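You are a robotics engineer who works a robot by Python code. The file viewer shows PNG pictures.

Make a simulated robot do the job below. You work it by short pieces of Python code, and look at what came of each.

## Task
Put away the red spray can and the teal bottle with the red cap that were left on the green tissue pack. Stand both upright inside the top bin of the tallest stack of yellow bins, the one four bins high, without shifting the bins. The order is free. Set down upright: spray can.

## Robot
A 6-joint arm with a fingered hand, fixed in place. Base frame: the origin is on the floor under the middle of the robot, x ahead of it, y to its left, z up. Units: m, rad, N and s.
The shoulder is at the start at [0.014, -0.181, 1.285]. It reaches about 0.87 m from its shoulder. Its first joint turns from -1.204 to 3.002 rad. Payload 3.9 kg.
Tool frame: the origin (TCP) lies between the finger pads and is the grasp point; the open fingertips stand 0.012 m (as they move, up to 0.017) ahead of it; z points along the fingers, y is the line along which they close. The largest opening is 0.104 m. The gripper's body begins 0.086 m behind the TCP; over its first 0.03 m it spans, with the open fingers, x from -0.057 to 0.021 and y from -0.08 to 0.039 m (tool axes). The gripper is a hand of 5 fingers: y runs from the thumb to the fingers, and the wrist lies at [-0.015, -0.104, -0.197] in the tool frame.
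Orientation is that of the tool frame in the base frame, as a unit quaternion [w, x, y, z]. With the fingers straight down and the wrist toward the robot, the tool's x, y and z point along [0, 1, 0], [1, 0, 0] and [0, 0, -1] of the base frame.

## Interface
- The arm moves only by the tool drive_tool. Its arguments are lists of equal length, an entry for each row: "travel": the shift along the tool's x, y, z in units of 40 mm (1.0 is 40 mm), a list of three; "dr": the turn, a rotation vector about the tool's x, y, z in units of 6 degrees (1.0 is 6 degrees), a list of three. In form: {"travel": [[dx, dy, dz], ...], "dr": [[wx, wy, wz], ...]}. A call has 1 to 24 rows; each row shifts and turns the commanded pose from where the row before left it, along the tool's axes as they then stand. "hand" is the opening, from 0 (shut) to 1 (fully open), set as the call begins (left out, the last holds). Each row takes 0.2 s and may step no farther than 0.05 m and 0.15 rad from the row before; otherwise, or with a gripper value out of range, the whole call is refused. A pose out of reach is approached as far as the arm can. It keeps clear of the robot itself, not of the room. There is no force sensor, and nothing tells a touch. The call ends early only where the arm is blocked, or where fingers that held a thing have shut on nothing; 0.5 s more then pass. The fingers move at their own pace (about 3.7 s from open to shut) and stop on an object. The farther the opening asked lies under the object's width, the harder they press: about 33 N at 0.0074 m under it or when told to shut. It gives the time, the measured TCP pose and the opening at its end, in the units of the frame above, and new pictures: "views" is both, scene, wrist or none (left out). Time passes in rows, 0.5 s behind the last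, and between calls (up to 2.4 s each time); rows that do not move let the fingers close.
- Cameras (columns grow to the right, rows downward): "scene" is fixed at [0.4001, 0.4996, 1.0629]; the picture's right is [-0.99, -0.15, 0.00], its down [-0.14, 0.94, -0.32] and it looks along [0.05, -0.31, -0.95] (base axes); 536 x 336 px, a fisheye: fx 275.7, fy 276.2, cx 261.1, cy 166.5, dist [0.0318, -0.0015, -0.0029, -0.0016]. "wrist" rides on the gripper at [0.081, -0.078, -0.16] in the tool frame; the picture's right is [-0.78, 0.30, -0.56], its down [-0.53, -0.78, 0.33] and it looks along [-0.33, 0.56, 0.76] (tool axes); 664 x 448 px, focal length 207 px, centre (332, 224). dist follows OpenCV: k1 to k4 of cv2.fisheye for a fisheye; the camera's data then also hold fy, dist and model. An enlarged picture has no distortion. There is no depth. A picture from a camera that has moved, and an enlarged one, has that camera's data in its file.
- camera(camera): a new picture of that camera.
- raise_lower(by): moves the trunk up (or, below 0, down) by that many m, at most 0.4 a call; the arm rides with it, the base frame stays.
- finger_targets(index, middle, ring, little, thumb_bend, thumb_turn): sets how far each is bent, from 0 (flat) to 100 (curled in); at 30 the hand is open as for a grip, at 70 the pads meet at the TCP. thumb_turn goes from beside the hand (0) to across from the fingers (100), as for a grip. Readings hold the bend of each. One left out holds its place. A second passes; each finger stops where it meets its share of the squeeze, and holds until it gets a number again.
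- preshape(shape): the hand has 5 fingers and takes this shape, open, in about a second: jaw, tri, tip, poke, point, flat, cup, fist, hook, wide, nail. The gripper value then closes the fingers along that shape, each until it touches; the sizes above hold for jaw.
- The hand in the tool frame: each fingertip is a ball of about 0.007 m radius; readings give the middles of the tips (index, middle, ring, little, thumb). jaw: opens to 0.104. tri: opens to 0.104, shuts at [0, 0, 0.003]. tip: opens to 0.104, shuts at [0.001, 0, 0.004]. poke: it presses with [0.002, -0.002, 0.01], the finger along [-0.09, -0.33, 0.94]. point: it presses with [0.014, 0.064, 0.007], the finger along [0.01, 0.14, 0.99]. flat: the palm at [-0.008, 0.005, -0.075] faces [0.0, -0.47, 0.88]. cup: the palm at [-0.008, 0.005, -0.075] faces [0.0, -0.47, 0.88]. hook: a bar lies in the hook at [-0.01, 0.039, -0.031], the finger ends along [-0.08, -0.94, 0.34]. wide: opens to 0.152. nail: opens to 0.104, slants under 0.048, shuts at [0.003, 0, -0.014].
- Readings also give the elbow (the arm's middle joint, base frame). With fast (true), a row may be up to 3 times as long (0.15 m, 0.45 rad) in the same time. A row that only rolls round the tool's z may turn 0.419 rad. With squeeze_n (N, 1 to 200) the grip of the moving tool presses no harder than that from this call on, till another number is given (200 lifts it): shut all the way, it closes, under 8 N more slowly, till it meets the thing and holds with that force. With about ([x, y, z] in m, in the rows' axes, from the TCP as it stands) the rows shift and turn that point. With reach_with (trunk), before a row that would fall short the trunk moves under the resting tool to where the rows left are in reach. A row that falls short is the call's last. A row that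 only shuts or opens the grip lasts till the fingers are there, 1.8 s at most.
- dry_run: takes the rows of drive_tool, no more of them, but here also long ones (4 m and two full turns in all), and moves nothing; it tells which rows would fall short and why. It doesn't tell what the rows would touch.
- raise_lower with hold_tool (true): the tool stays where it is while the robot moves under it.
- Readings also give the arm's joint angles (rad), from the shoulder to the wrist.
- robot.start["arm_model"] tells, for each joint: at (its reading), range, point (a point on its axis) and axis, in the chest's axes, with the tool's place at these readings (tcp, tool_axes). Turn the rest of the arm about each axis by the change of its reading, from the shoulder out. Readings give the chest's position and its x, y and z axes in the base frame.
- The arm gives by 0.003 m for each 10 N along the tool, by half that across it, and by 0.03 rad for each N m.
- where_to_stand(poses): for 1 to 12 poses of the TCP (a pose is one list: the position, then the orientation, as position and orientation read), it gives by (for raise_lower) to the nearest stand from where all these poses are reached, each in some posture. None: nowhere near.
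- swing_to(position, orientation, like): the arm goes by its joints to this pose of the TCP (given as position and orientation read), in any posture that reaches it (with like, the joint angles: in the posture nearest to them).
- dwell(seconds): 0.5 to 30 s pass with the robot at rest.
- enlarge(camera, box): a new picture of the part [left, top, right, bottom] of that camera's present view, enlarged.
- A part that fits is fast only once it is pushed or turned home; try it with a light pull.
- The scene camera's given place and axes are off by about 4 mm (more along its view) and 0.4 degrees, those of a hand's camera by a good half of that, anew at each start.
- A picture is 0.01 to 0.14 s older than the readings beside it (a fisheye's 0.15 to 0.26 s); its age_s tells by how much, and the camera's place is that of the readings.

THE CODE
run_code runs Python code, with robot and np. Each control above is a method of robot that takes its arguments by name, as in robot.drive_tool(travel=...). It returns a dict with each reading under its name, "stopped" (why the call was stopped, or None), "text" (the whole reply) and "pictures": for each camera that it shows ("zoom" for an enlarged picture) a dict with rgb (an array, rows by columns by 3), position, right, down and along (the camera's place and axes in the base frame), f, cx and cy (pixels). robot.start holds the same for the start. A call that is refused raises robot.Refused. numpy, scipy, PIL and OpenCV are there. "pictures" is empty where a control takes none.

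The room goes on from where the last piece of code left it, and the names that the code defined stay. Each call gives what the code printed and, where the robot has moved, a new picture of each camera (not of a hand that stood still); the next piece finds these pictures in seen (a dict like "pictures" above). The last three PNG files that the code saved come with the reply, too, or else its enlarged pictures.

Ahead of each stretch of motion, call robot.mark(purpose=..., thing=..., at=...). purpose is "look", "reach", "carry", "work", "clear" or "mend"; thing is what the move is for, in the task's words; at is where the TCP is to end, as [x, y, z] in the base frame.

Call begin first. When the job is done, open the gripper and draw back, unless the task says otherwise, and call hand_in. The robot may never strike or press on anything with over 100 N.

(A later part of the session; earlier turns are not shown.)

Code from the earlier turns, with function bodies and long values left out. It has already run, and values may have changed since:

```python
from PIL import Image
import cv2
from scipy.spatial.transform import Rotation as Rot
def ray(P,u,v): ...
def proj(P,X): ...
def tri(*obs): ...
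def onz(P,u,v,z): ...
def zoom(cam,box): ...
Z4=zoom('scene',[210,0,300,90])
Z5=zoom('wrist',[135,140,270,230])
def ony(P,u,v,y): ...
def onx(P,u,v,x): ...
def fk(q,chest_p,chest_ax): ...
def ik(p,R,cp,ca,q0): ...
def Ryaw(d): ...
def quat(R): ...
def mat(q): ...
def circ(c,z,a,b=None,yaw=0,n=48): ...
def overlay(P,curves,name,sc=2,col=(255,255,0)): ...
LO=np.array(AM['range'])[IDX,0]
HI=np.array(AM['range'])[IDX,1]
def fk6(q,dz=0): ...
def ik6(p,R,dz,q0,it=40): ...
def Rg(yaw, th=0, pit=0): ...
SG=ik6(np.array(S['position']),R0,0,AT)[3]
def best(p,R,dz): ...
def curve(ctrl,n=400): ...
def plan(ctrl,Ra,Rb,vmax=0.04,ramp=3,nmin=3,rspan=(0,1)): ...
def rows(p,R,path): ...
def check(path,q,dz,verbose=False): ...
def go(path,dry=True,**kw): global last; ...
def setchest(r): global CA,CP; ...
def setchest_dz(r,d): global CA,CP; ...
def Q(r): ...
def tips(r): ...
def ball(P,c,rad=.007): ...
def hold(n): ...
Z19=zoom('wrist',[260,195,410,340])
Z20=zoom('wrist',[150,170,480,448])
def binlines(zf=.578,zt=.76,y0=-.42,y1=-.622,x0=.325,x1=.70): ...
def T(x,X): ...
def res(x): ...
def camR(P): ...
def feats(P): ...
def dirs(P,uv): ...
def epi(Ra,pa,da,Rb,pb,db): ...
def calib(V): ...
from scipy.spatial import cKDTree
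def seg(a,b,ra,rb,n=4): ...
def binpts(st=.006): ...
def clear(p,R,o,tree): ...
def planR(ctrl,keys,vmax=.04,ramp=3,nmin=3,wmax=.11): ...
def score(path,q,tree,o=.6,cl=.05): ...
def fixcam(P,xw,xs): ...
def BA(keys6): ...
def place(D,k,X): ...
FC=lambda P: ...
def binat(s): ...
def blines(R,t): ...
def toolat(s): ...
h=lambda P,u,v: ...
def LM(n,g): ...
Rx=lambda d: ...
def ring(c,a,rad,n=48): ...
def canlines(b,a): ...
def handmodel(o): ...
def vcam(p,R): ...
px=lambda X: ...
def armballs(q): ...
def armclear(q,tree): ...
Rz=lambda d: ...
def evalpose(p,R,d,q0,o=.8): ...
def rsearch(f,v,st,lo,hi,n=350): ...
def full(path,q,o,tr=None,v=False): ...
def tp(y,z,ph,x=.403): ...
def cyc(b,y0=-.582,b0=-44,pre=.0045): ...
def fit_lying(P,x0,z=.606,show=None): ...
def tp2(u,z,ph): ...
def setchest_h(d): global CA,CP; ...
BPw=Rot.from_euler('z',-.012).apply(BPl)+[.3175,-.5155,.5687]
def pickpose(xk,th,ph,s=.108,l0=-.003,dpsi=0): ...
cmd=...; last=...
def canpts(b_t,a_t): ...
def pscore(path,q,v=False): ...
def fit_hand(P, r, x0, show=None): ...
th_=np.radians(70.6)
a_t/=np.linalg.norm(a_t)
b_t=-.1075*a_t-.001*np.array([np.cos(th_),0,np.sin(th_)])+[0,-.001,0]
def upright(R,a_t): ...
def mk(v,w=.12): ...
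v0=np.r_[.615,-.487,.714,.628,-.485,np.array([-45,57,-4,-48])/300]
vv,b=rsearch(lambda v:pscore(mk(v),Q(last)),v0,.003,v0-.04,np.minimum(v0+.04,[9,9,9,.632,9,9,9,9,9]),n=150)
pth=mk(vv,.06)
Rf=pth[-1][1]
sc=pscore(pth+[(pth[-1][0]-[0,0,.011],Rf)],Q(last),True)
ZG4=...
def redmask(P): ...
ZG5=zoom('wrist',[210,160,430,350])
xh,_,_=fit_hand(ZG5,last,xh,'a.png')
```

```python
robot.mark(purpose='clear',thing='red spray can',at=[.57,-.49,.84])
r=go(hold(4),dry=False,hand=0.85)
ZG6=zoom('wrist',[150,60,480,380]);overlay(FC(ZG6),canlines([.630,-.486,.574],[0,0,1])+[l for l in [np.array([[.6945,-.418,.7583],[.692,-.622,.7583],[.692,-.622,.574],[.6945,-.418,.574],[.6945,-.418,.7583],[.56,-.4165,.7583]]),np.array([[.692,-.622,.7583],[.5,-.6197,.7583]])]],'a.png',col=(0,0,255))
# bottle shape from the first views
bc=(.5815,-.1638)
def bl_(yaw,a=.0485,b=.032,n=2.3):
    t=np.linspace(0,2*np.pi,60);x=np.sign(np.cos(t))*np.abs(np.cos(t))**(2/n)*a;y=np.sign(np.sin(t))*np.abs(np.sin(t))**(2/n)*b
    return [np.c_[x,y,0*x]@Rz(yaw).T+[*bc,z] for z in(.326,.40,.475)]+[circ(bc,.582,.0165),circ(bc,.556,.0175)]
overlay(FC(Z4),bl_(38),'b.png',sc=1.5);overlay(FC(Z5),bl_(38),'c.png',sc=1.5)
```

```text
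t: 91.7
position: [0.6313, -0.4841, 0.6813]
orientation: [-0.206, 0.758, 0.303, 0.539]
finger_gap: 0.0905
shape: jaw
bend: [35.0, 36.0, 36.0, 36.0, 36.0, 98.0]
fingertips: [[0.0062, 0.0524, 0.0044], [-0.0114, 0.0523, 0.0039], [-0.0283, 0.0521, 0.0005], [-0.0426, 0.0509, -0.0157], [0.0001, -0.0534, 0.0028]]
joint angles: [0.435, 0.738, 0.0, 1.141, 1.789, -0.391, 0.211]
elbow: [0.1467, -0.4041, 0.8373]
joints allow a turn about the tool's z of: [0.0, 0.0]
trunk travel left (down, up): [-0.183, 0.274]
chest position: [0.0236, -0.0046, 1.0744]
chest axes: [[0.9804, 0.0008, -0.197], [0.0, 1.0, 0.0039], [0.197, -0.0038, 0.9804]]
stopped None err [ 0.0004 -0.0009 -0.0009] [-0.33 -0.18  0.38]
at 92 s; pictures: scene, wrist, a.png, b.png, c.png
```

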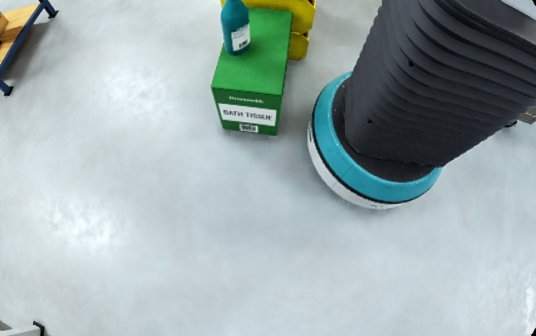

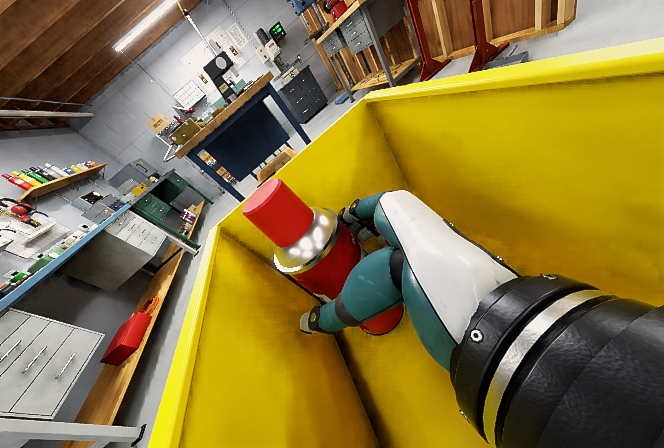

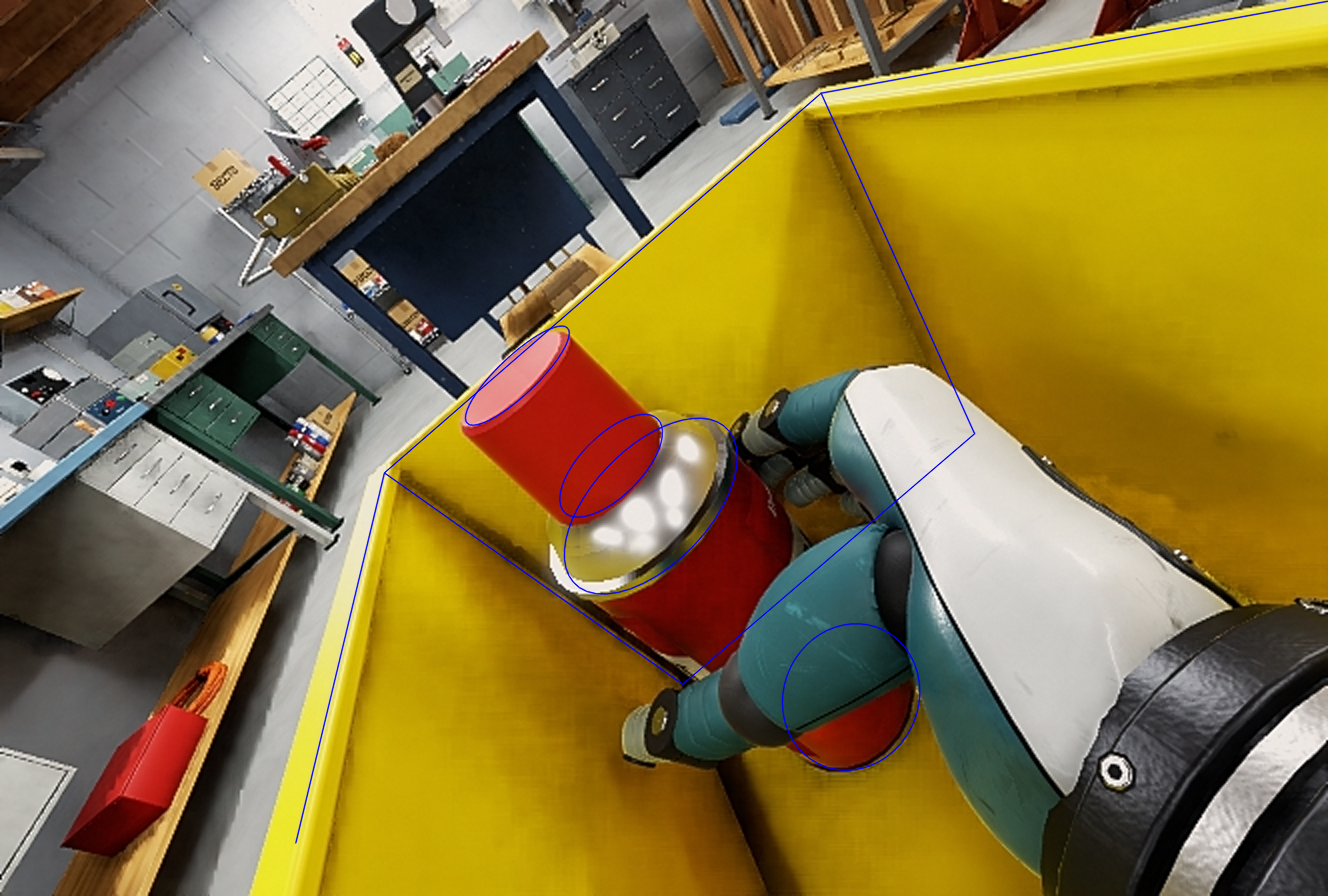

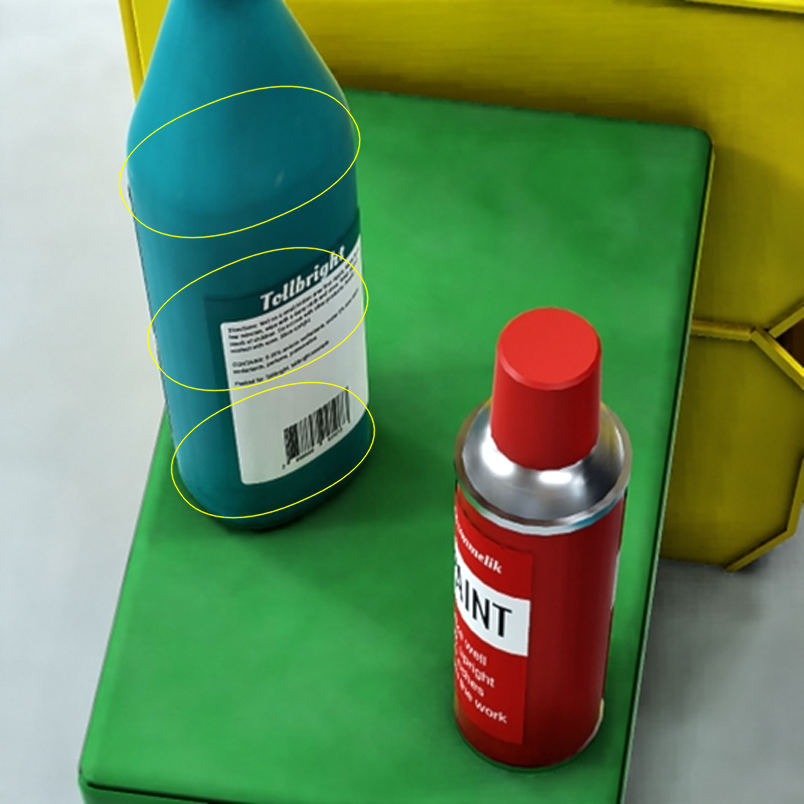

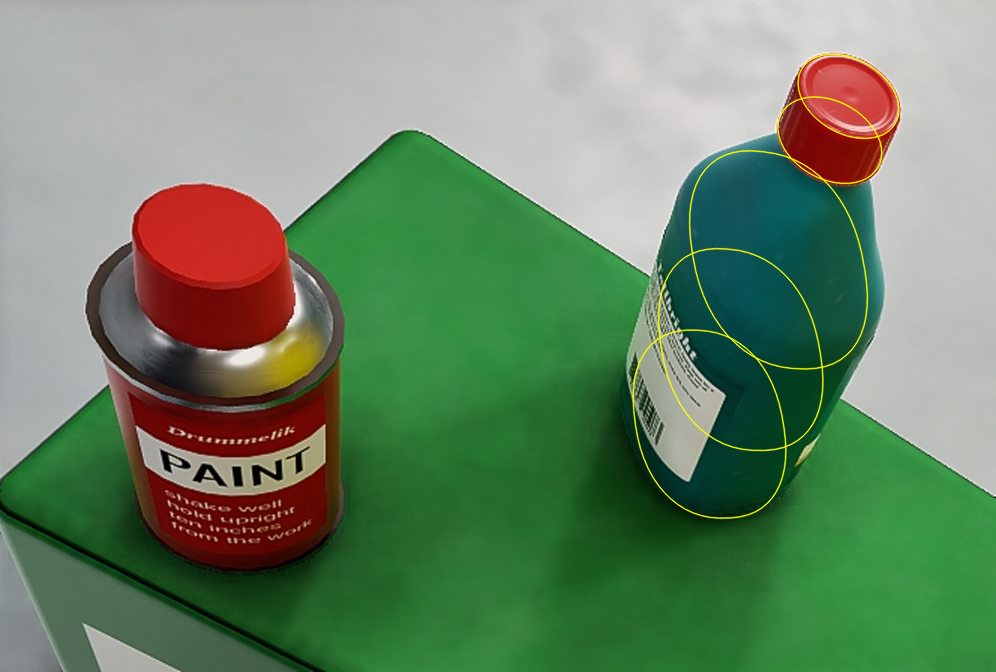

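```python
def tealmask(P):
    im=P['rgb'].astype(float);return (im[...,2]>.72*im[...,1])&(im[...,0]<.45*im[...,1])&(im[...,1]>25)
SUP=[]
for nm,P0 in(('Z4',Z4),('Z5',Z5),('Z20',Z20),('Z19',Z19)):
    P=FC(P0);m=tealmask(P0);v=np.array(bc)-P['position'][:2];v/=np.linalg.norm(v);n=np.array([-v[1],v[0]])
    for z in(.40,.44,.46,.47,.48,.49,.50,.52,.54):
        o=[]
        for sg in(1,-1):
            ss=np.arange(0,.062,.0003);uv=proj(P,np.c_[np.array(bc)+sg*ss[:,None]*n,np.full(len(ss),z)]).astype(int)
            ok=(uv[:,0]>=0)&(uv[:,0]<m.shape[1])&(uv[:,1]>=0)&(uv[:,1]<m.shape[0])
            val=np.zeros(len(ss),bool);val[ok]=m[uv[ok,1],uv[ok,0]];o.append(round(float(ss[val].max()),4) if val.any() and ok.all() else None)
        print(nm,'dir',round(np.degrees(np.arctan2(n[1],n[0]))),z,o)
print(tri((FC(Z4),246,271),(FC(Z5),459,321)),tri((FC(Z4),233,259),(FC(Z5),443,283)))
print(onz(FC(Z4),161,323,.348),onz(FC(Z4),246,271,.348),onz(FC(Z4),147,215,.433),onz(FC(Z4),200,197,.433),onz(FC(Z4),241,166,.433))
print([onz(FC(Z5),u,v,.348) for u,v in((418,258),(426,280),(440,303),(459,321))])
overlay(Z19,[],'a.png');Image.open('a.png').crop((0,80,300,480)).resize((600,800)).save('a.png')
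```

```text
Z4 dir 15 0.4 [0.0423, None]
Z4 dir 15 0.44 [0.042, 0.0438]
Z4 dir 15 0.46 [0.0426, 0.0444]
Z4 dir 15 0.47 [0.0429, 0.0441]
Z4 dir 15 0.48 [0.042, 0.0441]
Z4 dir 15 0.49 [0.0405, 0.0423]
Z4 dir 15 0.5 [0.036, 0.0387]
Z4 dir 15 0.52 [0.0264, 0.0282]
Z4 dir 15 0.54 [None, None]
Z5 dir 103 0.4 [0.0258, 0.0156]
Z5 dir 103 0.44 [0.0396, 0.0297]
Z5 dir 103 0.46 [0.0393, 0.0414]
Z5 dir 103 0.47 [0.0393, 0.0405]
Z5 dir 103 0.48 [0.0381, 0.0384]
Z5 dir 103 0.49 [0.0381, 0.0345]
Z5 dir 103 0.5 [0.0372, 0.0306]
Z5 dir 103 0.52 [0.0288, 0.024]
Z5 dir 103 0.54 [0.0177, None]
Z20 dir 150 0.4 [0.0363, 0.0246]
Z20 dir 150 0.44 [0.0381, 0.0297]
Z20 dir 150 0.46 [0.039, 0.0315]
Z20 dir 150 0.47 [0.0375, 0.0321]
Z20 dir 150 0.48 [0.036, 0.0309]
Z20 dir 150 0.49 [0.0345, 0.0318]
Z20 dir 150 0.5 [0.033, 0.0306]
Z20 dir 150 0.52 [0.0282, 0.0204]
Z20 dir 150 0.54 [None, None]
Z19 dir 150 0.4 [None, 0.0243]
Z19 dir 150 0.44 [None, 0.0297]
Z19 dir 150 0.46 [None, 0.0315]
Z19 dir 150 0.47 [None, 0.0321]
Z19 dir 150 0.48 [None, 0.033]
Z19 dir 150 0.49 [None, 0.0327]
Z19 dir 150 0.5 [None, 0.0312]
Z19 dir 150 0.52 [None, 0.0267]
Z19 dir 150 0.54 [None, None]
(array([ 0.5384, -0.1742,  0.3475]), [0.0008, 0.0008]) (array([ 0.5425, -0.156 ,  0.3755]), [0.0005, 0.0005])
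[ 0.5864 -0.1226  0.348 ] [ 0.5375 -0.1733  0.348 ] [ 0.5868 -0.1261  0.433 ] [ 0.5576 -0.1443  0.433 ] [ 0.5369 -0.1718  0.433 ]
[array([ 0.5632, -0.1309,  0.348 ]), array([ 0.5523, -0.1432,  0.348 ]), array([ 0.5432, -0.1586,  0.348 ]), array([ 0.5391, -0.1745,  0.348 ])]
at 92 s; pictures: a.png
```

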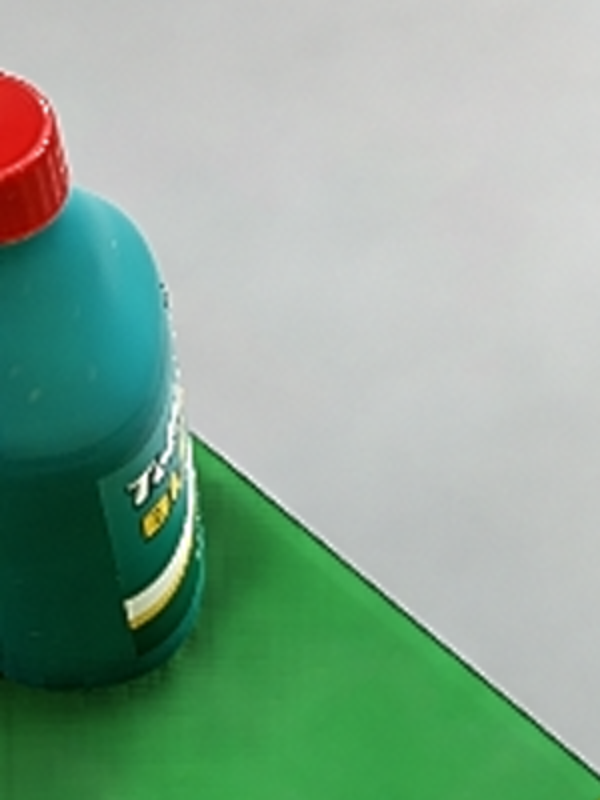

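```python
CANP=np.vstack([circ((.629,-.486),z,.032 if z<.727 else .019,n=24) for z in np.arange(.58,.776,.006)])
treeW=cKDTree(np.vstack([BPw[BPw[:,2]>.58],CANP,BPw-[0,0,.19],BPw-[0,0,.38],BPw-[0,.235,.19]]))
BC=np.array([.5815,-.1638])
def bpose(th,yaw,xy,z,l0=-.004):
    R=Rg(yaw,th);return np.r_[xy,z]-R@(l0*np.array([np.cos(np.radians(th)),0,np.sin(np.radians(th))])),R
for th in(40,45,52):
    for d in(-.205,-.25,-.29,-.33):
        p,R=bpose(th,-44,BC,.465);b=evalpose(p,R,d,[.1,0.1,1.3,0.2,-.5,1.]);print('pick',th,d,b[1],b[2].round(2),round(b[3],3),fk6(b[2])[3][2].round(3))
    print(robot.where_to_stand(poses=[p.tolist()+quat(R)])['text'])
for th in(42,):
  for d in(-.06,-.11,-.16):
    for yaw in(-55,-45,-35,-25):
        p,R=bpose(th,yaw,[.51,-.525],.721);b=evalpose(p,R,d,[.3,.8,1.2,1.2,-.6,.5],o=.9);b2=evalpose(p+[0,0,.22],R,d,b[2],o=.9);print('place',d,yaw,round(b[0],3),b[1],b[2].round(2),round(b[3],3),'| over',round(b2[0],3),b2[2].round(2),round(b2[3],3))
setchest(last)
```

```text
pick 40 -0.205 [0.151, 0.155, 0.167] [ 0.35 -0.09  0.92 -0.61 -0.2   1.52] 0.015 [ 0.143 -0.153  0.749]
pick 40 -0.25 [0.151, 0.155, 0.165] [ 0.3  -0.12  1.28 -0.31 -0.43  1.17] 0.05 [ 0.121 -0.141  0.695]
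pick 40 -0.29 [0.151, 0.155, 0.165] [ 0.29 -0.14  1.51 -0.24 -0.59  1.07] 0.073 [ 0.112 -0.133  0.651]
pick 40 -0.33 [0.151, 0.155, 0.165] [ 0.3  -0.17  1.7  -0.22 -0.74  1.01] 0.091 [ 0.11  -0.124  0.609]
by: None
pick 45 -0.205 [0.151, 0.153, 0.159] [ 0.35 -0.07  0.88 -0.65 -0.08  1.63] 0.002 [ 0.141 -0.159  0.748]
pick 45 -0.25 [0.151, 0.153, 0.156] [ 0.29 -0.1   1.27 -0.22 -0.34  1.16] 0.042 [ 0.116 -0.147  0.694]
pick 45 -0.29 [0.151, 0.153, 0.156] [ 0.27 -0.12  1.51 -0.16 -0.51  1.07] 0.066 [ 0.105 -0.141  0.65 ]
pick 45 -0.33 [0.151, 0.153, 0.156] [ 0.27 -0.15  1.7  -0.14 -0.65  1.02] 0.087 [ 0.102 -0.133  0.607]
by: None
pick 52 -0.205 [0.151, 0.152, 0.146] [ 0.35 -0.07  0.93  0.01 -0.03  1.05] 0.004 [ 0.141 -0.159  0.748]
pick 52 -0.25 [0.151, 0.152, 0.146] [ 0.27 -0.08  1.26 -0.03 -0.23  1.07] 0.032 [ 0.112 -0.155  0.692]
pick 52 -0.29 [0.151, 0.152, 0.146] [ 0.25 -0.09  1.49 -0.02 -0.38  1.04] 0.056 [ 0.098 -0.15   0.648]
pick 52 -0.33 [0.151, 0.152, 0.146] [ 0.24 -0.11  1.69 -0.02 -0.53  1.03] 0.079 [ 0.092 -0.145  0.606]
by: None
place -0.06 -55 0.001 [0.001, 0.012, 0.068] [ 0.13  0.62  1.16  0.66 -0.38  0.96] 0.043 | over 0.151 [-0.22  1.25  1.75  0.57 -0.57  1.79] 0.026
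place -0.06 -45 -0.002 [-0.002, 0.003, 0.071] [ 0.19  0.69  1.09  1.16 -0.46  0.42] 0.038 | over 0.147 [-0.21  1.31  1.7   0.93 -0.45  1.41] 0.024
place -0.06 -35 -0.003 [-0.002, -0.003, 0.056] [ 0.33  0.73  0.89  1.52 -0.64 -0.07] 0.037 | over 0.159 [-0.07  1.29  1.6   1.41 -0.53  0.82] 0.038
place -0.06 -25 -0.172 [-0.005, -0.007, 0.049] [ 0.71  0.72  0.32  1.65 -0.93 -0.61] 0.025 | over -4.225 [ 2.23  1.06  0.03  0.46 -1.17 -0.61] 0.017
place -0.11 -55 0.001 [0.001, 0.012, 0.057] [ 0.03  0.73  1.39  0.55 -0.46  1.23] 0.053 | over -0.489 [-0.21  1.43  1.86  0.81 -0.57  1.75] 0.02
place -0.11 -45 -0.002 [-0.002, 0.003, 0.072] [ 0.07  0.8   1.34  1.01 -0.47  0.75] 0.045 | over -0.741 [-0.32  1.64  1.82  1.18 -0.27  1.47] 0.032
place -0.11 -35 -0.003 [-0.002, -0.003, 0.056] [ 0.17  0.85  1.22  1.43 -0.6   0.26] 0.046 | over -0.095 [-0.42  1.91  1.49  2.86 -0.23 -0.04] 0.003
place -0.11 -25 -0.007 [-0.005, -0.007, 0.048] [ 0.33  0.85  1.    1.63 -0.81 -0.12] 0.047 | over 0.135 [-0.03  1.5   1.53  1.98 -0.6   0.38] 0.017
place -0.16 -55 0.001 [0.001, 0.012, 0.052] [-0.06  0.9   1.58  0.48 -0.49  1.5 ] 0.055 | over -1.081 [-0.19  1.72  1.96  1.   -0.5   1.85] 0.017
place -0.16 -45 -0.002 [-0.002, 0.003, 0.075] [-0.04  0.97  1.54  0.92 -0.44  1.05] 0.044 | over -0.934 [ 0.16  1.34  1.87  1.22 -0.79  1.25] 0.029
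place -0.16 -35 -0.003 [-0.002, -0.003, 0.058] [ 0.05  1.02  1.44  1.41 -0.52  0.52] 0.044 | over -0.651 [ 0.11  1.42  1.77  1.42 -0.65  1.02] 0.014
place -0.16 -25 -0.007 [-0.005, -0.007, 0.049] [ 0.2   1.01  1.27  1.69 -0.73  0.1 ] 0.055 | over -0.197 [ 0.02  1.64  1.58  1.99 -0.56  0.51] 0.003
at 92 s; pictures: scene, wrist
```

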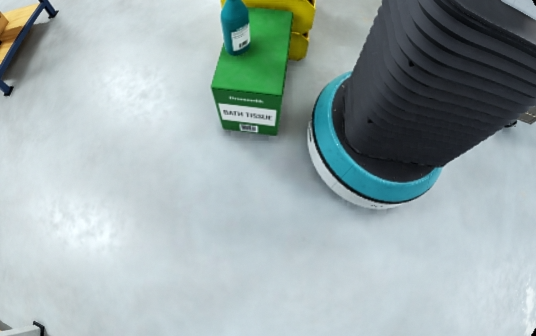

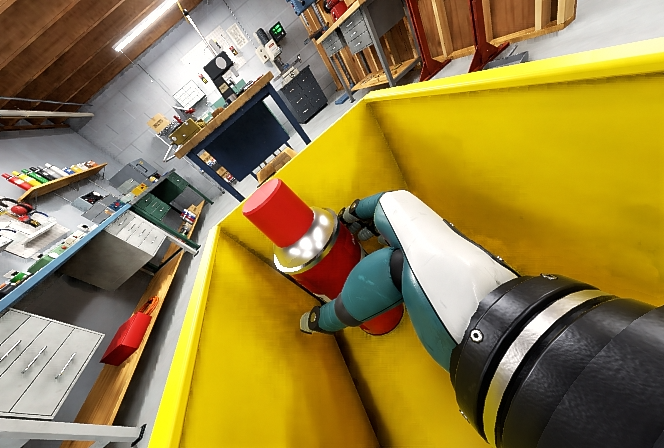

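```python
for th in(42,50,58,66):
    for yaw in(-44,-40,-36,-32,-28):
        p,R=bpose(th,yaw,BC,.467);o=[]
        for d in(-.22,-.26,-.3):
            b=evalpose(p,R,d,[.2,0.1,1.3,0.6,-.5,.5]);o.append((b[2].round(2).tolist()[3:5],round(float(b[3]),3),fk6(b[2])[3][2].round(3).tolist()[:2]))
        print(th,yaw,robot.where_to_stand(poses=[p.tolist()+quat(R)])['text'],o)
setchest(last)
```

```text
42 -44 by: None [([-0.4, -0.26], 0.026, [0.131, -0.149]), ([-0.25, -0.45], 0.054, [0.115, -0.141]), ([-0.2, -0.6], 0.076, [0.108, -0.134])]
42 -40 by: None [([-0.11, -0.3], 0.039, [0.133, -0.154]), ([-0.08, -0.47], 0.063, [0.117, -0.15]), ([-0.07, -0.63], 0.084, [0.109, -0.144])]
42 -36 by: None [([0.12, -0.35], 0.049, [0.135, -0.162]), ([0.08, -0.51], 0.07, [0.119, -0.159]), ([0.05, -0.65], 0.09, [0.112, -0.155])]
42 -32 by: None [([0.3, -0.4], 0.054, [0.138, -0.172]), ([0.22, -0.55], 0.075, [0.123, -0.169]), ([0.17, -0.68], 0.092, [0.115, -0.167])]
42 -28 by: None [([0.45, -0.45], 0.057, [0.143, -0.182]), ([0.35, -0.58], 0.077, [0.127, -0.18]), ([0.29, -0.72], 0.093, [0.119, -0.179])]
50 -44 by: None [([-0.2, -0.11], 0.011, [0.129, -0.156]), ([-0.08, -0.31], 0.042, [0.108, -0.151]), ([-0.06, -0.46], 0.066, [0.098, -0.146])]
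50 -40 by: None [([0.25, -0.21], 0.032, [0.129, -0.165]), ([0.15, -0.36], 0.053, [0.11, -0.162]), ([0.1, -0.5], 0.074, [0.1, -0.158])]
50 -36 by: None [([0.5, -0.28], 0.039, [0.132, -0.177]), ([0.33, -0.41], 0.058, [0.113, -0.173]), ([0.25, -0.54], 0.078, [0.103, -0.171])]
50 -32 by: None [([0.68, -0.35], 0.043, [0.137, -0.189]), ([0.49, -0.46], 0.061, [0.118, -0.185]), ([0.38, -0.58], 0.079, [0.107, -0.184])]
50 -28 by: None [([0.83, -0.41], 0.044, [0.143, -0.201]), ([0.62, -0.51], 0.062, [0.123, -0.197]), ([0.51, -0.62], 0.078, [0.112, -0.197])]
58 -44 by: None [([0.58, -0.09], 0.018, [0.126, -0.169]), ([0.23, -0.19], 0.032, [0.105, -0.161]), ([0.14, -0.33], 0.052, [0.091, -0.157])]
58 -40 by: None [([0.87, -0.18], 0.024, [0.128, -0.186]), ([0.49, -0.27], 0.04, [0.107, -0.176]), ([0.33, -0.38], 0.059, [0.094, -0.171])]
58 -36 by: None [([1.06, -0.26], 0.027, [0.133, -0.2]), ([0.69, -0.33], 0.043, [0.111, -0.19]), ([0.5, -0.43], 0.061, [0.098, -0.186])]
58 -32 by: 0.0 [([1.21, -0.33], 0.03, [0.14, -0.212]), ([0.85, -0.39], 0.045, [0.116, -0.204]), ([0.65, -0.48], 0.061, [0.102, -0.201])]
58 -28 by: -0.1 [([1.32, -0.41], 0.033, [0.149, -0.223]), ([0.98, -0.45], 0.047, [0.123, -0.216]), ([0.78, -0.53], 0.061, [0.109, -0.215])]
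66 -44 by: None [([2.01, -0.18], 0.008, [0.133, -0.222]), ([0.86, -0.14], 0.022, [0.103, -0.182]), ([0.48, -0.22], 0.037, [0.088, -0.17])]
66 -40 by: None [([1.92, -0.25], 0.014, [0.139, -0.226]), ([1.07, -0.22], 0.026, [0.107, -0.199]), ([0.69, -0.28], 0.041, [0.091, -0.187])]
66 -36 by: -0.1 [([1.89, -0.33], 0.02, [0.147, -0.232]), ([1.23, -0.29], 0.028, [0.113, -0.214]), ([0.86, -0.34], 0.043, [0.096, -0.204])]
66 -32 by: -0.1 [([1.89, -0.41], 0.024, [0.157, -0.239]), ([1.35, -0.36], 0.032, [0.121, -0.227]), ([1.01, -0.4], 0.044, [0.102, -0.22])]
66 -28 by: -0.1 [([1.89, -0.5], 0.027, [0.17, -0.245]), ([1.45, -0.44], 0.035, [0.13, -0.238]), ([1.14, -0.46], 0.046, [0.109, -0.234])]
at 92 s; pictures: scene, wrist
```

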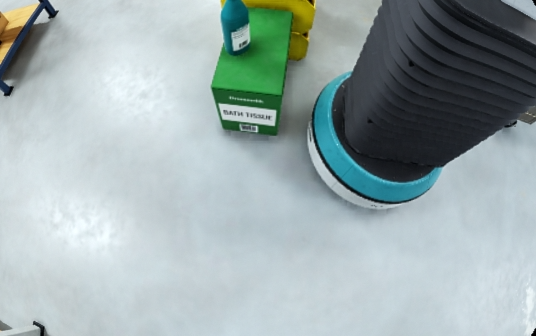

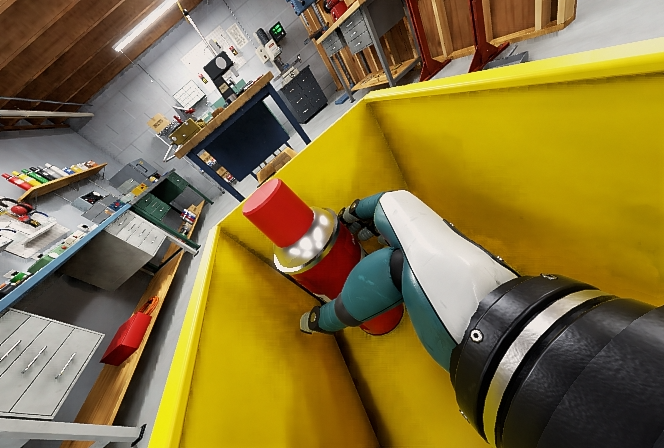

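```python
def bshape(z):
    k=np.interp(z,[.485,.50,.55,.556,.582],[1,.8,0,0,0]);return .0175+k*.0295,.0175+k*.018
def bpts(zs):
    t=np.linspace(0,2*np.pi,25);o=[]
    for z in zs:
        a,b=bshape(z);o.append(np.c_[np.sign(np.cos(t))*np.abs(np.cos(t))**.87*a,np.sign(np.sin(t))*np.abs(np.sin(t))**.87*b,0*t]@Rz(46).T+[*BC,z])
    return o
BOT=np.vstack(bpts(np.arange(.32,.583,.006)))
BINS=np.vstack([BPw[BPw[:,2]>.58],BPw-[0,0,.19],BPw-[0,0,.38],BPw-[0,.235,.19]])
treeB=cKDTree(BINS);treeO=cKDTree(np.vstack([CANP,BOT]));treeW=cKDTree(np.vstack([BINS,CANP]))
TB,YB=58,-28
gB,RB=bpose(TB,YB,BC,.467);hB=np.array([np.cos(np.radians(YB+90)),np.sin(np.radians(YB+90)),0])
preB=gB-.03*hB+[0,0,.15]
def sc2(path,q,v=False,held=None):
    m=mo=mv=1;dq=0;ey=1
    for p,R in path:
        q2,n,sv,sg=ik6(p,R,0,q,20)
        if n>1e-3 or sg!=SG:return (-.1-n,)
        c=clear(p,R,.9,treeB)+[armclear(q2,treeB)]
        if held is None:co=min(clear(p,R,.9,treeO))
        else:co=round(treeW.query(p+held@R.T)[0].min(),3)
        dq=max(dq,np.abs(q2-q).max());q=q2;mv=min(mv,sv,.25*min((q-LO).min(),(HI-q).min()));m=min(m,*c);mo=min(mo,co)
        if v:print(p.round(3),q.round(2),round(sv,3),c,co,fk6(q)[3][2].round(2))
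    return (min(m,.03)+min(mo,.03)-2*max(0,.035-mv)-.0002*len(path)-.01*dq,m,mo,mv,dq,q)
setchest(last);h0=np.array([.73,.68,0])
pR=planR([cmd[0],cmd[0]-.02*h0+[0,0,.10],[.60,-.51,.90],[.575,-.21,.86],preB],[cmd[1],Rg(-47,64),Rg(-42,48),Rg(-26,52),RB],vmax=.04,wmax=.12)
sc2(pR,Q(last),True);print(len(pR),robot.dry_run(**rows(*cmd,pR))['text'])
pD=plan([preB,gB-.03*hB+[0,0,.04],gB],RB,RB);print(robot.dry_run(**rows(*cmd,pR[1::2]+pR[-1:]+pD))['text'])
for d in(-.205,-.23,-.25,-.27):
    b=evalpose(gB,RB,d,[.2,0.1,1.3,0.9,-.5,.3]);print(d,b[1],b[2].round(2),round(b[3],3),fk6(b[2])[3][2].round(3))
print(clear(gB,RB,1,treeO),clear(gB,RB,.68,treeO))
for d in(0,-.04,-.08,-.12,-.16):
    for yaw in(-56,-48,-40):
        p,R=bpose(TB,yaw,[.525,-.495],.723);b=evalpose(p,R,d,[.3,.8,1.2,1.4,-.6,.5],o=.9);b2=evalpose(p+[0,0,.215],R,d,[0,1.2,1.6,1.4,-.5,1],o=.9);print('place',d,yaw,round(b[0],3),b[1],b[2].round(2),round(b[3],3),'| over',round(b2[0],3),b2[2].round(2),round(b2[3],3))
setchest(last)
```

```text
[ 0.63  -0.484  0.689] [ 0.42  0.75  1.18  1.74 -0.38  0.29] 0.028 [0.016, 0.038, 0.034] 0.014 [ 0.15 -0.41  0.84]
[ 0.627 -0.487  0.706] [ 0.38  0.78  1.26  1.58 -0.37  0.48] 0.029 [0.019, 0.036, 0.03] 0.014 [ 0.14 -0.41  0.84]
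[ 0.623 -0.49   0.734] [ 0.34  0.82  1.37  1.37 -0.38  0.72] 0.033 [0.022, 0.036, 0.03] 0.015 [ 0.13 -0.42  0.85]
[ 0.618 -0.495  0.771] [ 0.3   0.91  1.48  1.2  -0.42  0.96] 0.039 [0.028, 0.03, 0.058] 0.028 [ 0.12 -0.44  0.87]
[ 0.613 -0.5    0.808] [ 0.28  1.01  1.56  1.13 -0.49  1.1 ] 0.045 [0.036, 0.046, 0.102] 0.039 [ 0.11 -0.46  0.89]
[ 0.608 -0.504  0.845] [ 0.28  1.12  1.62  1.13 -0.58  1.16] 0.049 [0.067, 0.083, 0.151] 0.063 [ 0.11 -0.48  0.93]
[ 0.601 -0.485  0.875] [ 0.28  1.2   1.72  1.13 -0.66  1.22] 0.043 [0.105, 0.123, 0.188] 0.079 [ 0.1  -0.49  0.95]
[ 0.596 -0.448  0.884] [ 0.26  1.21  1.82  1.07 -0.7   1.3 ] 0.039 [0.115, 0.149, 0.191] 0.083 [ 0.1  -0.49  0.95]
[ 0.592 -0.411  0.885] [ 0.27  1.17  1.91  1.   -0.76  1.34] 0.042 [0.102, 0.147, 0.187] 0.083 [ 0.1  -0.49  0.94]
[ 0.589 -0.373  0.882] [ 0.29  1.07  1.99  0.92 -0.85  1.35] 0.05 [0.092, 0.129, 0.175] 0.086 [ 0.11 -0.47  0.91]
[ 0.585 -0.336  0.875] [ 0.32  0.94  2.05  0.85 -0.94  1.33] 0.06 [0.084, 0.115, 0.156] 0.097 [ 0.12 -0.45  0.88]
[ 0.582 -0.301  0.861] [ 0.33  0.8   2.09  0.77 -1.01  1.28] 0.071 [0.082, 0.101, 0.129] 0.109 [ 0.12 -0.42  0.84]
[ 0.58  -0.27   0.839] [ 0.32  0.65  2.1   0.7  -1.05  1.21] 0.08 [0.078, 0.088, 0.099] 0.119 [ 0.13 -0.38  0.81]
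[ 0.577 -0.246  0.81 ] [ 0.29  0.52  2.09  0.63 -1.04  1.12] 0.087 [0.077, 0.079, 0.08] 0.132 [ 0.12 -0.34  0.78]
[ 0.575 -0.226  0.777] [ 0.26  0.41  2.06  0.59 -1.    1.03] 0.093 [0.082, 0.08, 0.074] 0.142 [ 0.11 -0.31  0.77]
[ 0.573 -0.212  0.742] [ 0.22  0.32  2.    0.57 -0.93  0.95] 0.095 [0.092, 0.082, 0.073] 0.15 [ 0.1  -0.29  0.75]
[ 0.572 -0.201  0.706] [ 0.2   0.26  1.93  0.58 -0.84  0.86] 0.094 [0.103, 0.069, 0.057] 0.116 [ 0.09 -0.27  0.75]
[ 0.571 -0.194  0.669] [ 0.18  0.22  1.84  0.62 -0.75  0.77] 0.087 [0.11, 0.066, 0.055] 0.081 [ 0.09 -0.25  0.74]
[ 0.57  -0.189  0.641] [ 0.17  0.2   1.76  0.66 -0.68  0.69] 0.08 [0.114, 0.07, 0.059] 0.059 [ 0.09 -0.25  0.74]
[ 0.569 -0.187  0.624] [ 0.17  0.18  1.71  0.7  -0.64  0.64] 0.075 [0.117, 0.071, 0.061] 0.048 [ 0.09 -0.24  0.74]
[ 0.569 -0.187  0.617] [ 0.17  0.18  1.69  0.72 -0.62  0.62] 0.072 [0.117, 0.072, 0.062] 0.044 [ 0.09 -0.24  0.74]
21 every row is in reach
fingertips at the last pose, as now bent (base frame): [[0.619, -0.207, 0.618], [0.615, -0.215, 0.604], [0.609, -0.226, 0.592], [0.598, -0.245, 0.587], [0.524, -0.161, 0.613]]
every row is in reach
fingertips at the last pose, as now bent (base frame): [[0.633, -0.181, 0.468], [0.629, -0.189, 0.454], [0.623, -0.2, 0.442], [0.612, -0.219, 0.437], [0.539, -0.135, 0.463]]
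-0.205 [0.144, 0.099, 0.099] [ 0.42  0.14  0.95  1.51 -0.41 -0.34] 0.027 [ 0.165 -0.227  0.757]
-0.23 [0.144, 0.099, 0.095] [ 0.36  0.12  1.17  1.21 -0.41 -0.02] 0.036 [ 0.141 -0.221  0.721]
-0.25 [0.144, 0.099, 0.093] [ 0.32  0.11  1.3   1.05 -0.44  0.15] 0.043 [ 0.128 -0.218  0.696]
-0.27 [0.144, 0.099, 0.091] [ 0.3   0.1   1.41  0.92 -0.47  0.29] 0.051 [ 0.119 -0.216  0.672]
[0.004, 0.015] [-0.003, 0.015]
place 0 -56 -0.121 [0.021, 0.04, 0.053] [ 0.64  0.59  0.05  2.45 -0.63 -0.98] 0.005 | over 0.154 [-0.08  0.82  1.57  0.48 -0.37  1.58] 0.047
place 0 -48 -0.315 [0.025, 0.033, 0.057] [ 0.61  0.6   0.14  2.31 -0.71 -0.86] 0.015 | over 0.154 [-0.05  0.9   1.54  0.98 -0.35  1.13] 0.038
place 0 -40 -0.551 [0.028, 0.026, 0.068] [ 0.69  0.61  0.04  2.18 -0.87 -0.87] 0.007 | over 0.151 [ 0.02  0.97  1.46  1.5  -0.44  0.62] 0.038
place -0.04 -56 -0.009 [0.021, 0.04, 0.047] [ 0.18  0.6   1.01  1.56 -0.21  0.21] 0.015 | over 0.154 [-0.14  0.96  1.67  0.4  -0.38  1.81] 0.045
place -0.04 -48 0.013 [0.025, 0.033, 0.045] [ 0.3   0.66  0.78  1.99 -0.46 -0.29] 0.024 | over 0.154 [-0.12  1.03  1.65  0.85 -0.32  1.39] 0.036
place -0.04 -40 -0.186 [0.028, 0.026, 0.048] [ 0.59  0.66  0.3   2.08 -0.79 -0.65] 0.03 | over 0.151 [-0.06  1.1   1.58  1.46 -0.37  0.82] 0.033
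place -0.08 -56 0.007 [0.021, 0.04, 0.044] [ 0.08  0.62  1.23  0.96 -0.19  0.87] 0.023 | over 0.136 [-0.26  1.18  1.73  0.19 -0.32  2.26] 0.021
place -0.08 -48 0.014 [0.025, 0.033, 0.047] [ 0.14  0.72  1.15  1.64 -0.33  0.21] 0.025 | over 0.131 [-0.26  1.24  1.7   0.58 -0.2   1.87] 0.018
place -0.08 -40 0.026 [0.028, 0.026, 0.037] [ 0.26  0.75  0.94  1.93 -0.56 -0.16] 0.036 | over 0.127 [-0.21  1.33  1.69  1.45 -0.2   1.05] 0.018
place -0.12 -56 0.021 [0.021, 0.04, 0.026] [ 0.01  0.68  1.39  0.63 -0.21  1.29] 0.03 | over -0.847 [-0.37  1.42  1.63 -0.33 -0.16  3.  ] 0.002
place -0.12 -48 0.016 [0.025, 0.033, 0.051] [ 0.04  0.79  1.37  1.33 -0.28  0.64] 0.026 | over -0.197 [-0.27  1.39  1.44 -0.81  0.15  3.  ] 0.002
place -0.12 -40 0.026 [0.028, 0.026, 0.034] [ 0.13  0.85  1.22  1.82 -0.46  0.13] 0.035 | over -0.733 [-0.32  1.75  1.51  2.86 -0.21 -0.26] 0.005
place -0.16 -56 0.021 [0.021, 0.04, 0.021] [-0.06  0.78  1.52  0.39 -0.22  1.65] 0.033 | over -0.543 [-0.24  1.4   1.8   0.29 -0.31  2.37] 0.002
place -0.16 -48 0.018 [0.025, 0.033, 0.051] [-0.04  0.89  1.53  1.06 -0.23  1.03] 0.027 | over -1.388 [-0.27  1.53  1.44 -0.52  0.17  3.  ] 0.004
place -0.16 -40 0.024 [0.028, 0.026, 0.033] [ 0.04  0.97  1.42  1.75 -0.36  0.37] 0.029 | over -1.169 [-0.18  1.75  1.48  2.86 -0.33 -0.  ] 0.002
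at 92 s; pictures: scene, wrist
```

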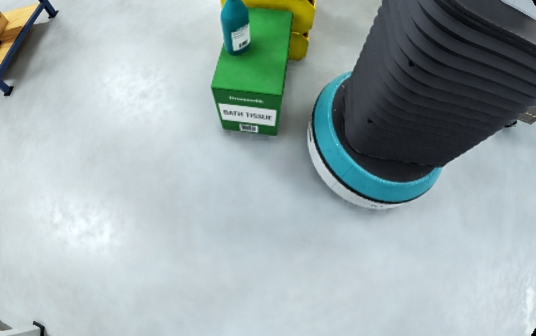

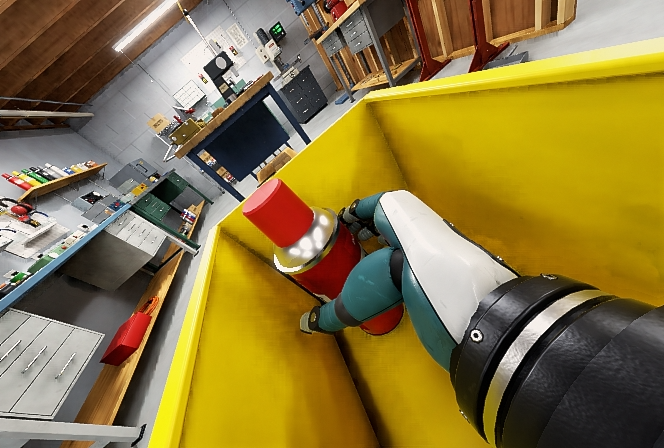

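```python
setchest(last)
pR=planR([cmd[0],cmd[0]-.02*h0+[0,0,.10],[.60,-.51,.89],[.575,-.21,.85],preB],[cmd[1],Rg(-47,64),Rg(-42,48),Rg(-26,52),RB],vmax=.037,wmax=.12,ramp=4)
print(len(pR),sc2(pR,Q(last))[:5])
robot.mark(purpose='reach',thing='teal bottle with the red cap',at=gB.round(3).tolist())
r=go(pR)
if r:
    ZB1=zoom('wrist',[230,200,480,440]);overlay(FC(ZB1),bpts([.33,.40,.467,.556,.582]),'a.png')
```

```text
23 (np.float64(0.009735993941982954), 0.016, 0.014, np.float64(0.028235416693047397), np.float64(0.21348394441118324))
t: 97.2
position: [0.5692, -0.1888, 0.6162]
orientation: [-0.248, 0.75, 0.453, 0.414]
finger_gap: 0.0905
shape: jaw
bend: [35.0, 36.0, 36.0, 36.0, 36.0, 98.0]
fingertips: [[0.0062, 0.0524, 0.0044], [-0.0114, 0.0523, 0.0039], [-0.0283, 0.0521, 0.0005], [-0.0426, 0.0509, -0.0157], [0.0001, -0.0534, 0.0028]]
joint angles: [0.18, 0.18, 0.0, 1.686, 0.712, -0.627, 0.613]
elbow: [0.086, -0.24, 0.7395]
joints allow a turn about the tool's z of: [0.524, -0.349]
trunk travel left (down, up): [-0.183, 0.274]
chest position: [0.0234, -0.0023, 1.0751]
chest axes: [[0.9805, 0.0005, -0.1966], [0.0, 1.0, 0.0024], [0.1966, -0.0023, 0.9805]]
stopped None err [-0.0001 -0.002  -0.0008] [-0.36 -0.01  0.17]
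at 97 s; pictures: scene, wrist, a.png
```

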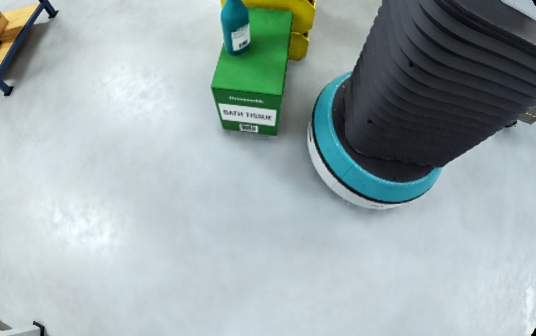

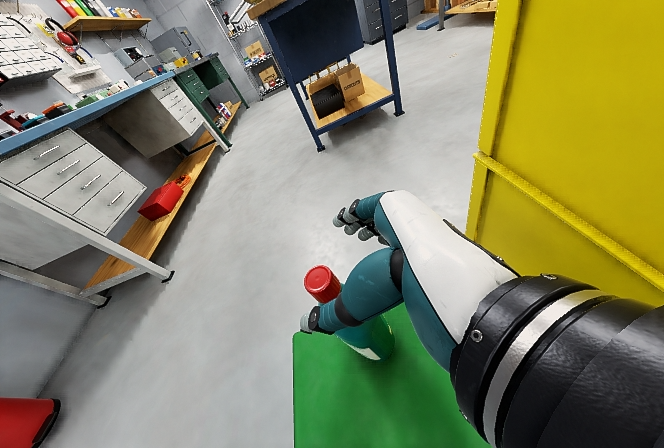

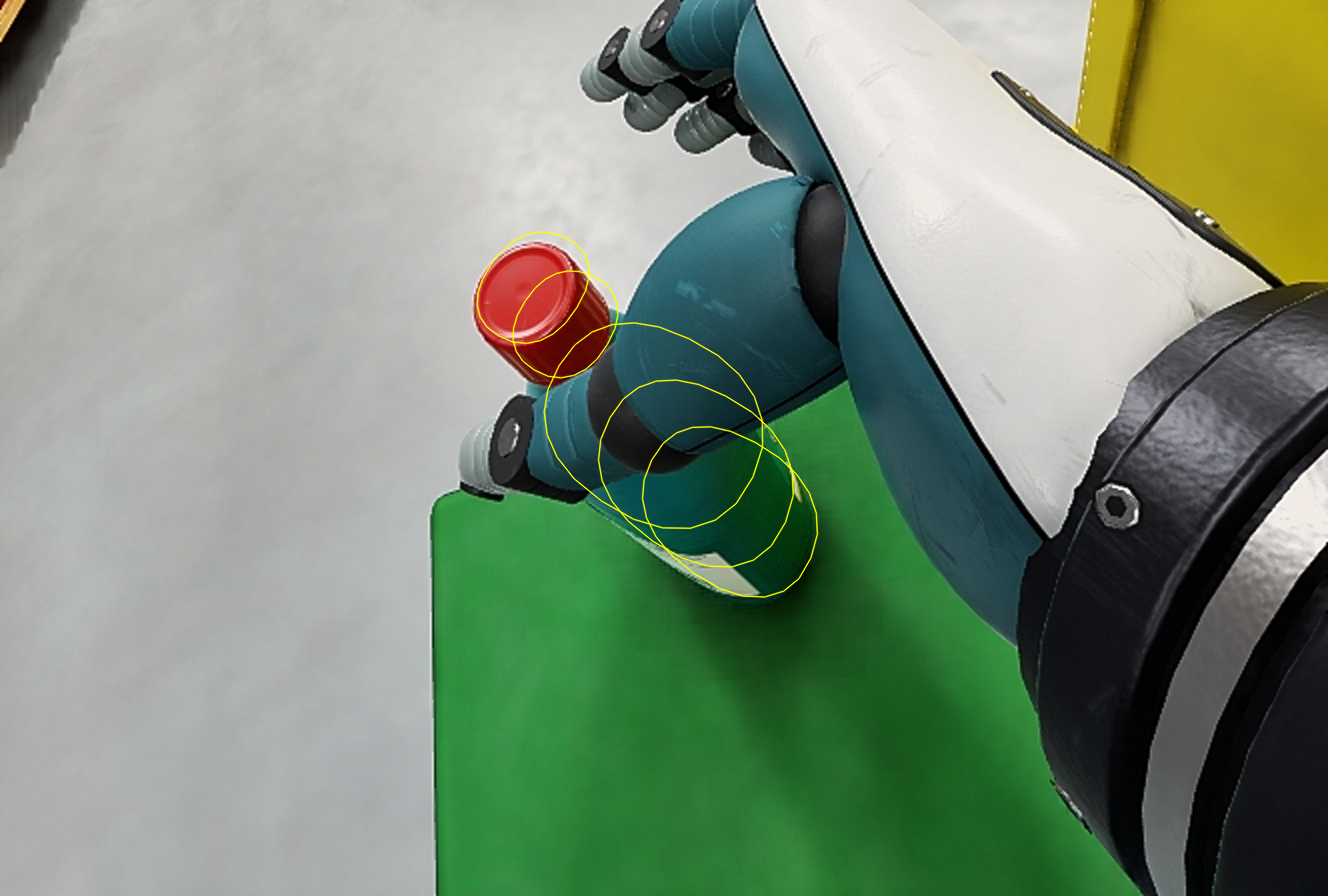

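```python
X,e=tri((FC(ZB1),264,146),(FC(Z5),565,63),(FC(Z20),189,77));print(X,e,onz(FC(ZB1),264,146,.582))
BC=np.array([.5802,-.1632]);gB,RB=bpose(TB,YB,BC,.467,l0=-.003)
r=robot.raise_lower(by=-0.04);last=r;print(r['text'])
cmd=[np.array(last['position']),mat(last['orientation'])];setchest(last)
for yw in(-34,-32,-30,-28):
    g_,R_=bpose(TB,yw,BC,.467,l0=-.003);pD=plan([cmd[0],g_-.03*hB+[0,0,.03],g_],cmd[1],R_,vmax=.02,ramp=2)
    t=robot.dry_run(**rows(*cmd,pD+[(g_+[0,0,.03],R_)]))['text'].split('\n')[0];print(yw,t)
```

```text
[ 0.5811 -0.1628  0.5811] [0.0013, 0.001, 0.0007] [ 0.5794 -0.1624  0.582 ]
t: 98.4
position: [0.5697, -0.1875, 0.577]
orientation: [-0.25, 0.749, 0.452, 0.415]
finger_gap: 0.0905
shape: jaw
bend: [35.0, 36.0, 36.0, 36.0, 36.0, 98.0]
fingertips: [[0.0062, 0.0524, 0.0044], [-0.0114, 0.0523, 0.0039], [-0.0283, 0.0521, 0.0005], [-0.0426, 0.0509, -0.0157], [0.0001, -0.0534, 0.0028]]
joint angles: [0.19, 0.188, 0.0, 1.747, 0.702, -0.628, 0.637]
elbow: [0.085, -0.2437, 0.6993]
trunk travel left (down, up): [-0.143, 0.314]
chest position: [0.0376, -0.0024, 1.0316]
chest axes: [[0.9672, 0.0006, -0.2539], [0.0, 1.0, 0.0023], [0.2539, -0.0022, 0.9672]]
-34 would fall short: row 7, 8, 9, 10 (row 7: the arm would meet the robot's body; short by 0.014 m and 0.017 rad; another posture of the arm reaches the last pose; with reach_with the robot looks for a place from which the rows are in reach)
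-32 would fall short: row 8, 9, 10 (row 8: the arm would meet the robot's body; short by 0.011 m and 0.0 rad; another posture of the arm reaches the last pose; with reach_with the robot looks for a place from which the rows are in reach)
-30 would fall short: row 9, 10 (row 9: the arm would meet the robot's body; short by 0.004 m and 0.0 rad; another posture of the arm reaches the last pose; with reach_with the robot looks for a place from which the rows are in reach)
-28 every row is in reach
at 98 s; pictures: scene, wrist
```

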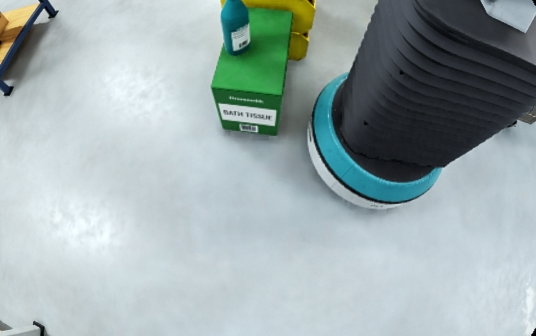

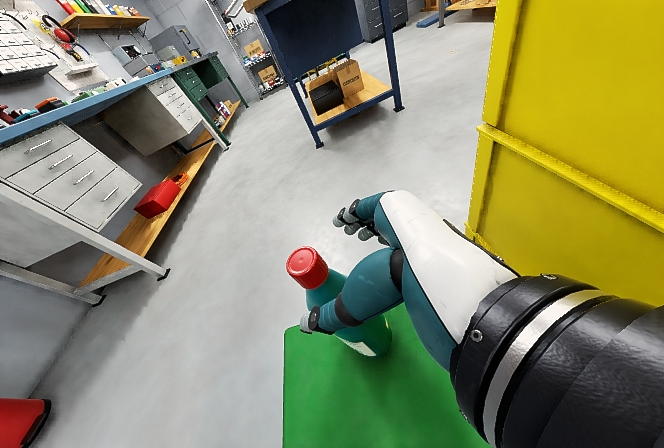

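```python
pD=plan([cmd[0],gB-.028*hB+[0,0,.03],gB],cmd[1],RB,vmax=.02,ramp=2)
r=go(pD,hand=1.0)
if r:
    print(tips(last).round(4))
    ZB2=zoom('wrist',[180,130,470,370]);overlay(FC(ZB2),bpts([.33,.467,.556,.582]),'a.png')
    ZB3=zoom('scene',[205,0,285,80]);P=FC(ZB3);overlay(P,bpts([.33,.467])+[ball(P,c) for c in tips(last)],'b.png')
```

```text
t: 100.4
position: [0.5833, -0.1607, 0.4661]
orientation: [-0.25, 0.748, 0.452, 0.417]
finger_gap: 0.0985
shape: jaw
bend: [30.0, 30.0, 30.0, 31.0, 34.0, 97.0]
fingertips: [[0.0061, 0.0578, 0.0037], [-0.011, 0.0586, 0.0033], [-0.0277, 0.0589, 0.0001], [-0.0428, 0.0555, -0.0194], [0.0007, -0.0592, 0.0021]]
joint angles: [0.321, 0.112, 0.0, 1.306, 1.061, -0.435, 0.136]
elbow: [0.1286, -0.2203, 0.6972]
joints allow a turn about the tool's z of: [0.0, 0.0]
trunk travel left (down, up): [-0.143, 0.314]
chest position: [0.0396, -0.0024, 1.0318]
chest axes: [[0.9671, 0.0005, -0.2546], [0.0, 1.0, 0.0022], [0.2546, -0.0021, 0.9671]]
stopped None err [ 0.0017 -0.0001 -0.0009] [ 0.08 -0.23  0.19]
[[ 0.6374 -0.182   0.4695]
 [ 0.6338 -0.1907  0.4552]
 [ 0.6287 -0.2011  0.4427]
 [ 0.6142 -0.2212  0.4401]
 [ 0.5319 -0.1312  0.4654]]
at 100 s; pictures: scene, wrist, a.png, b.png
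```

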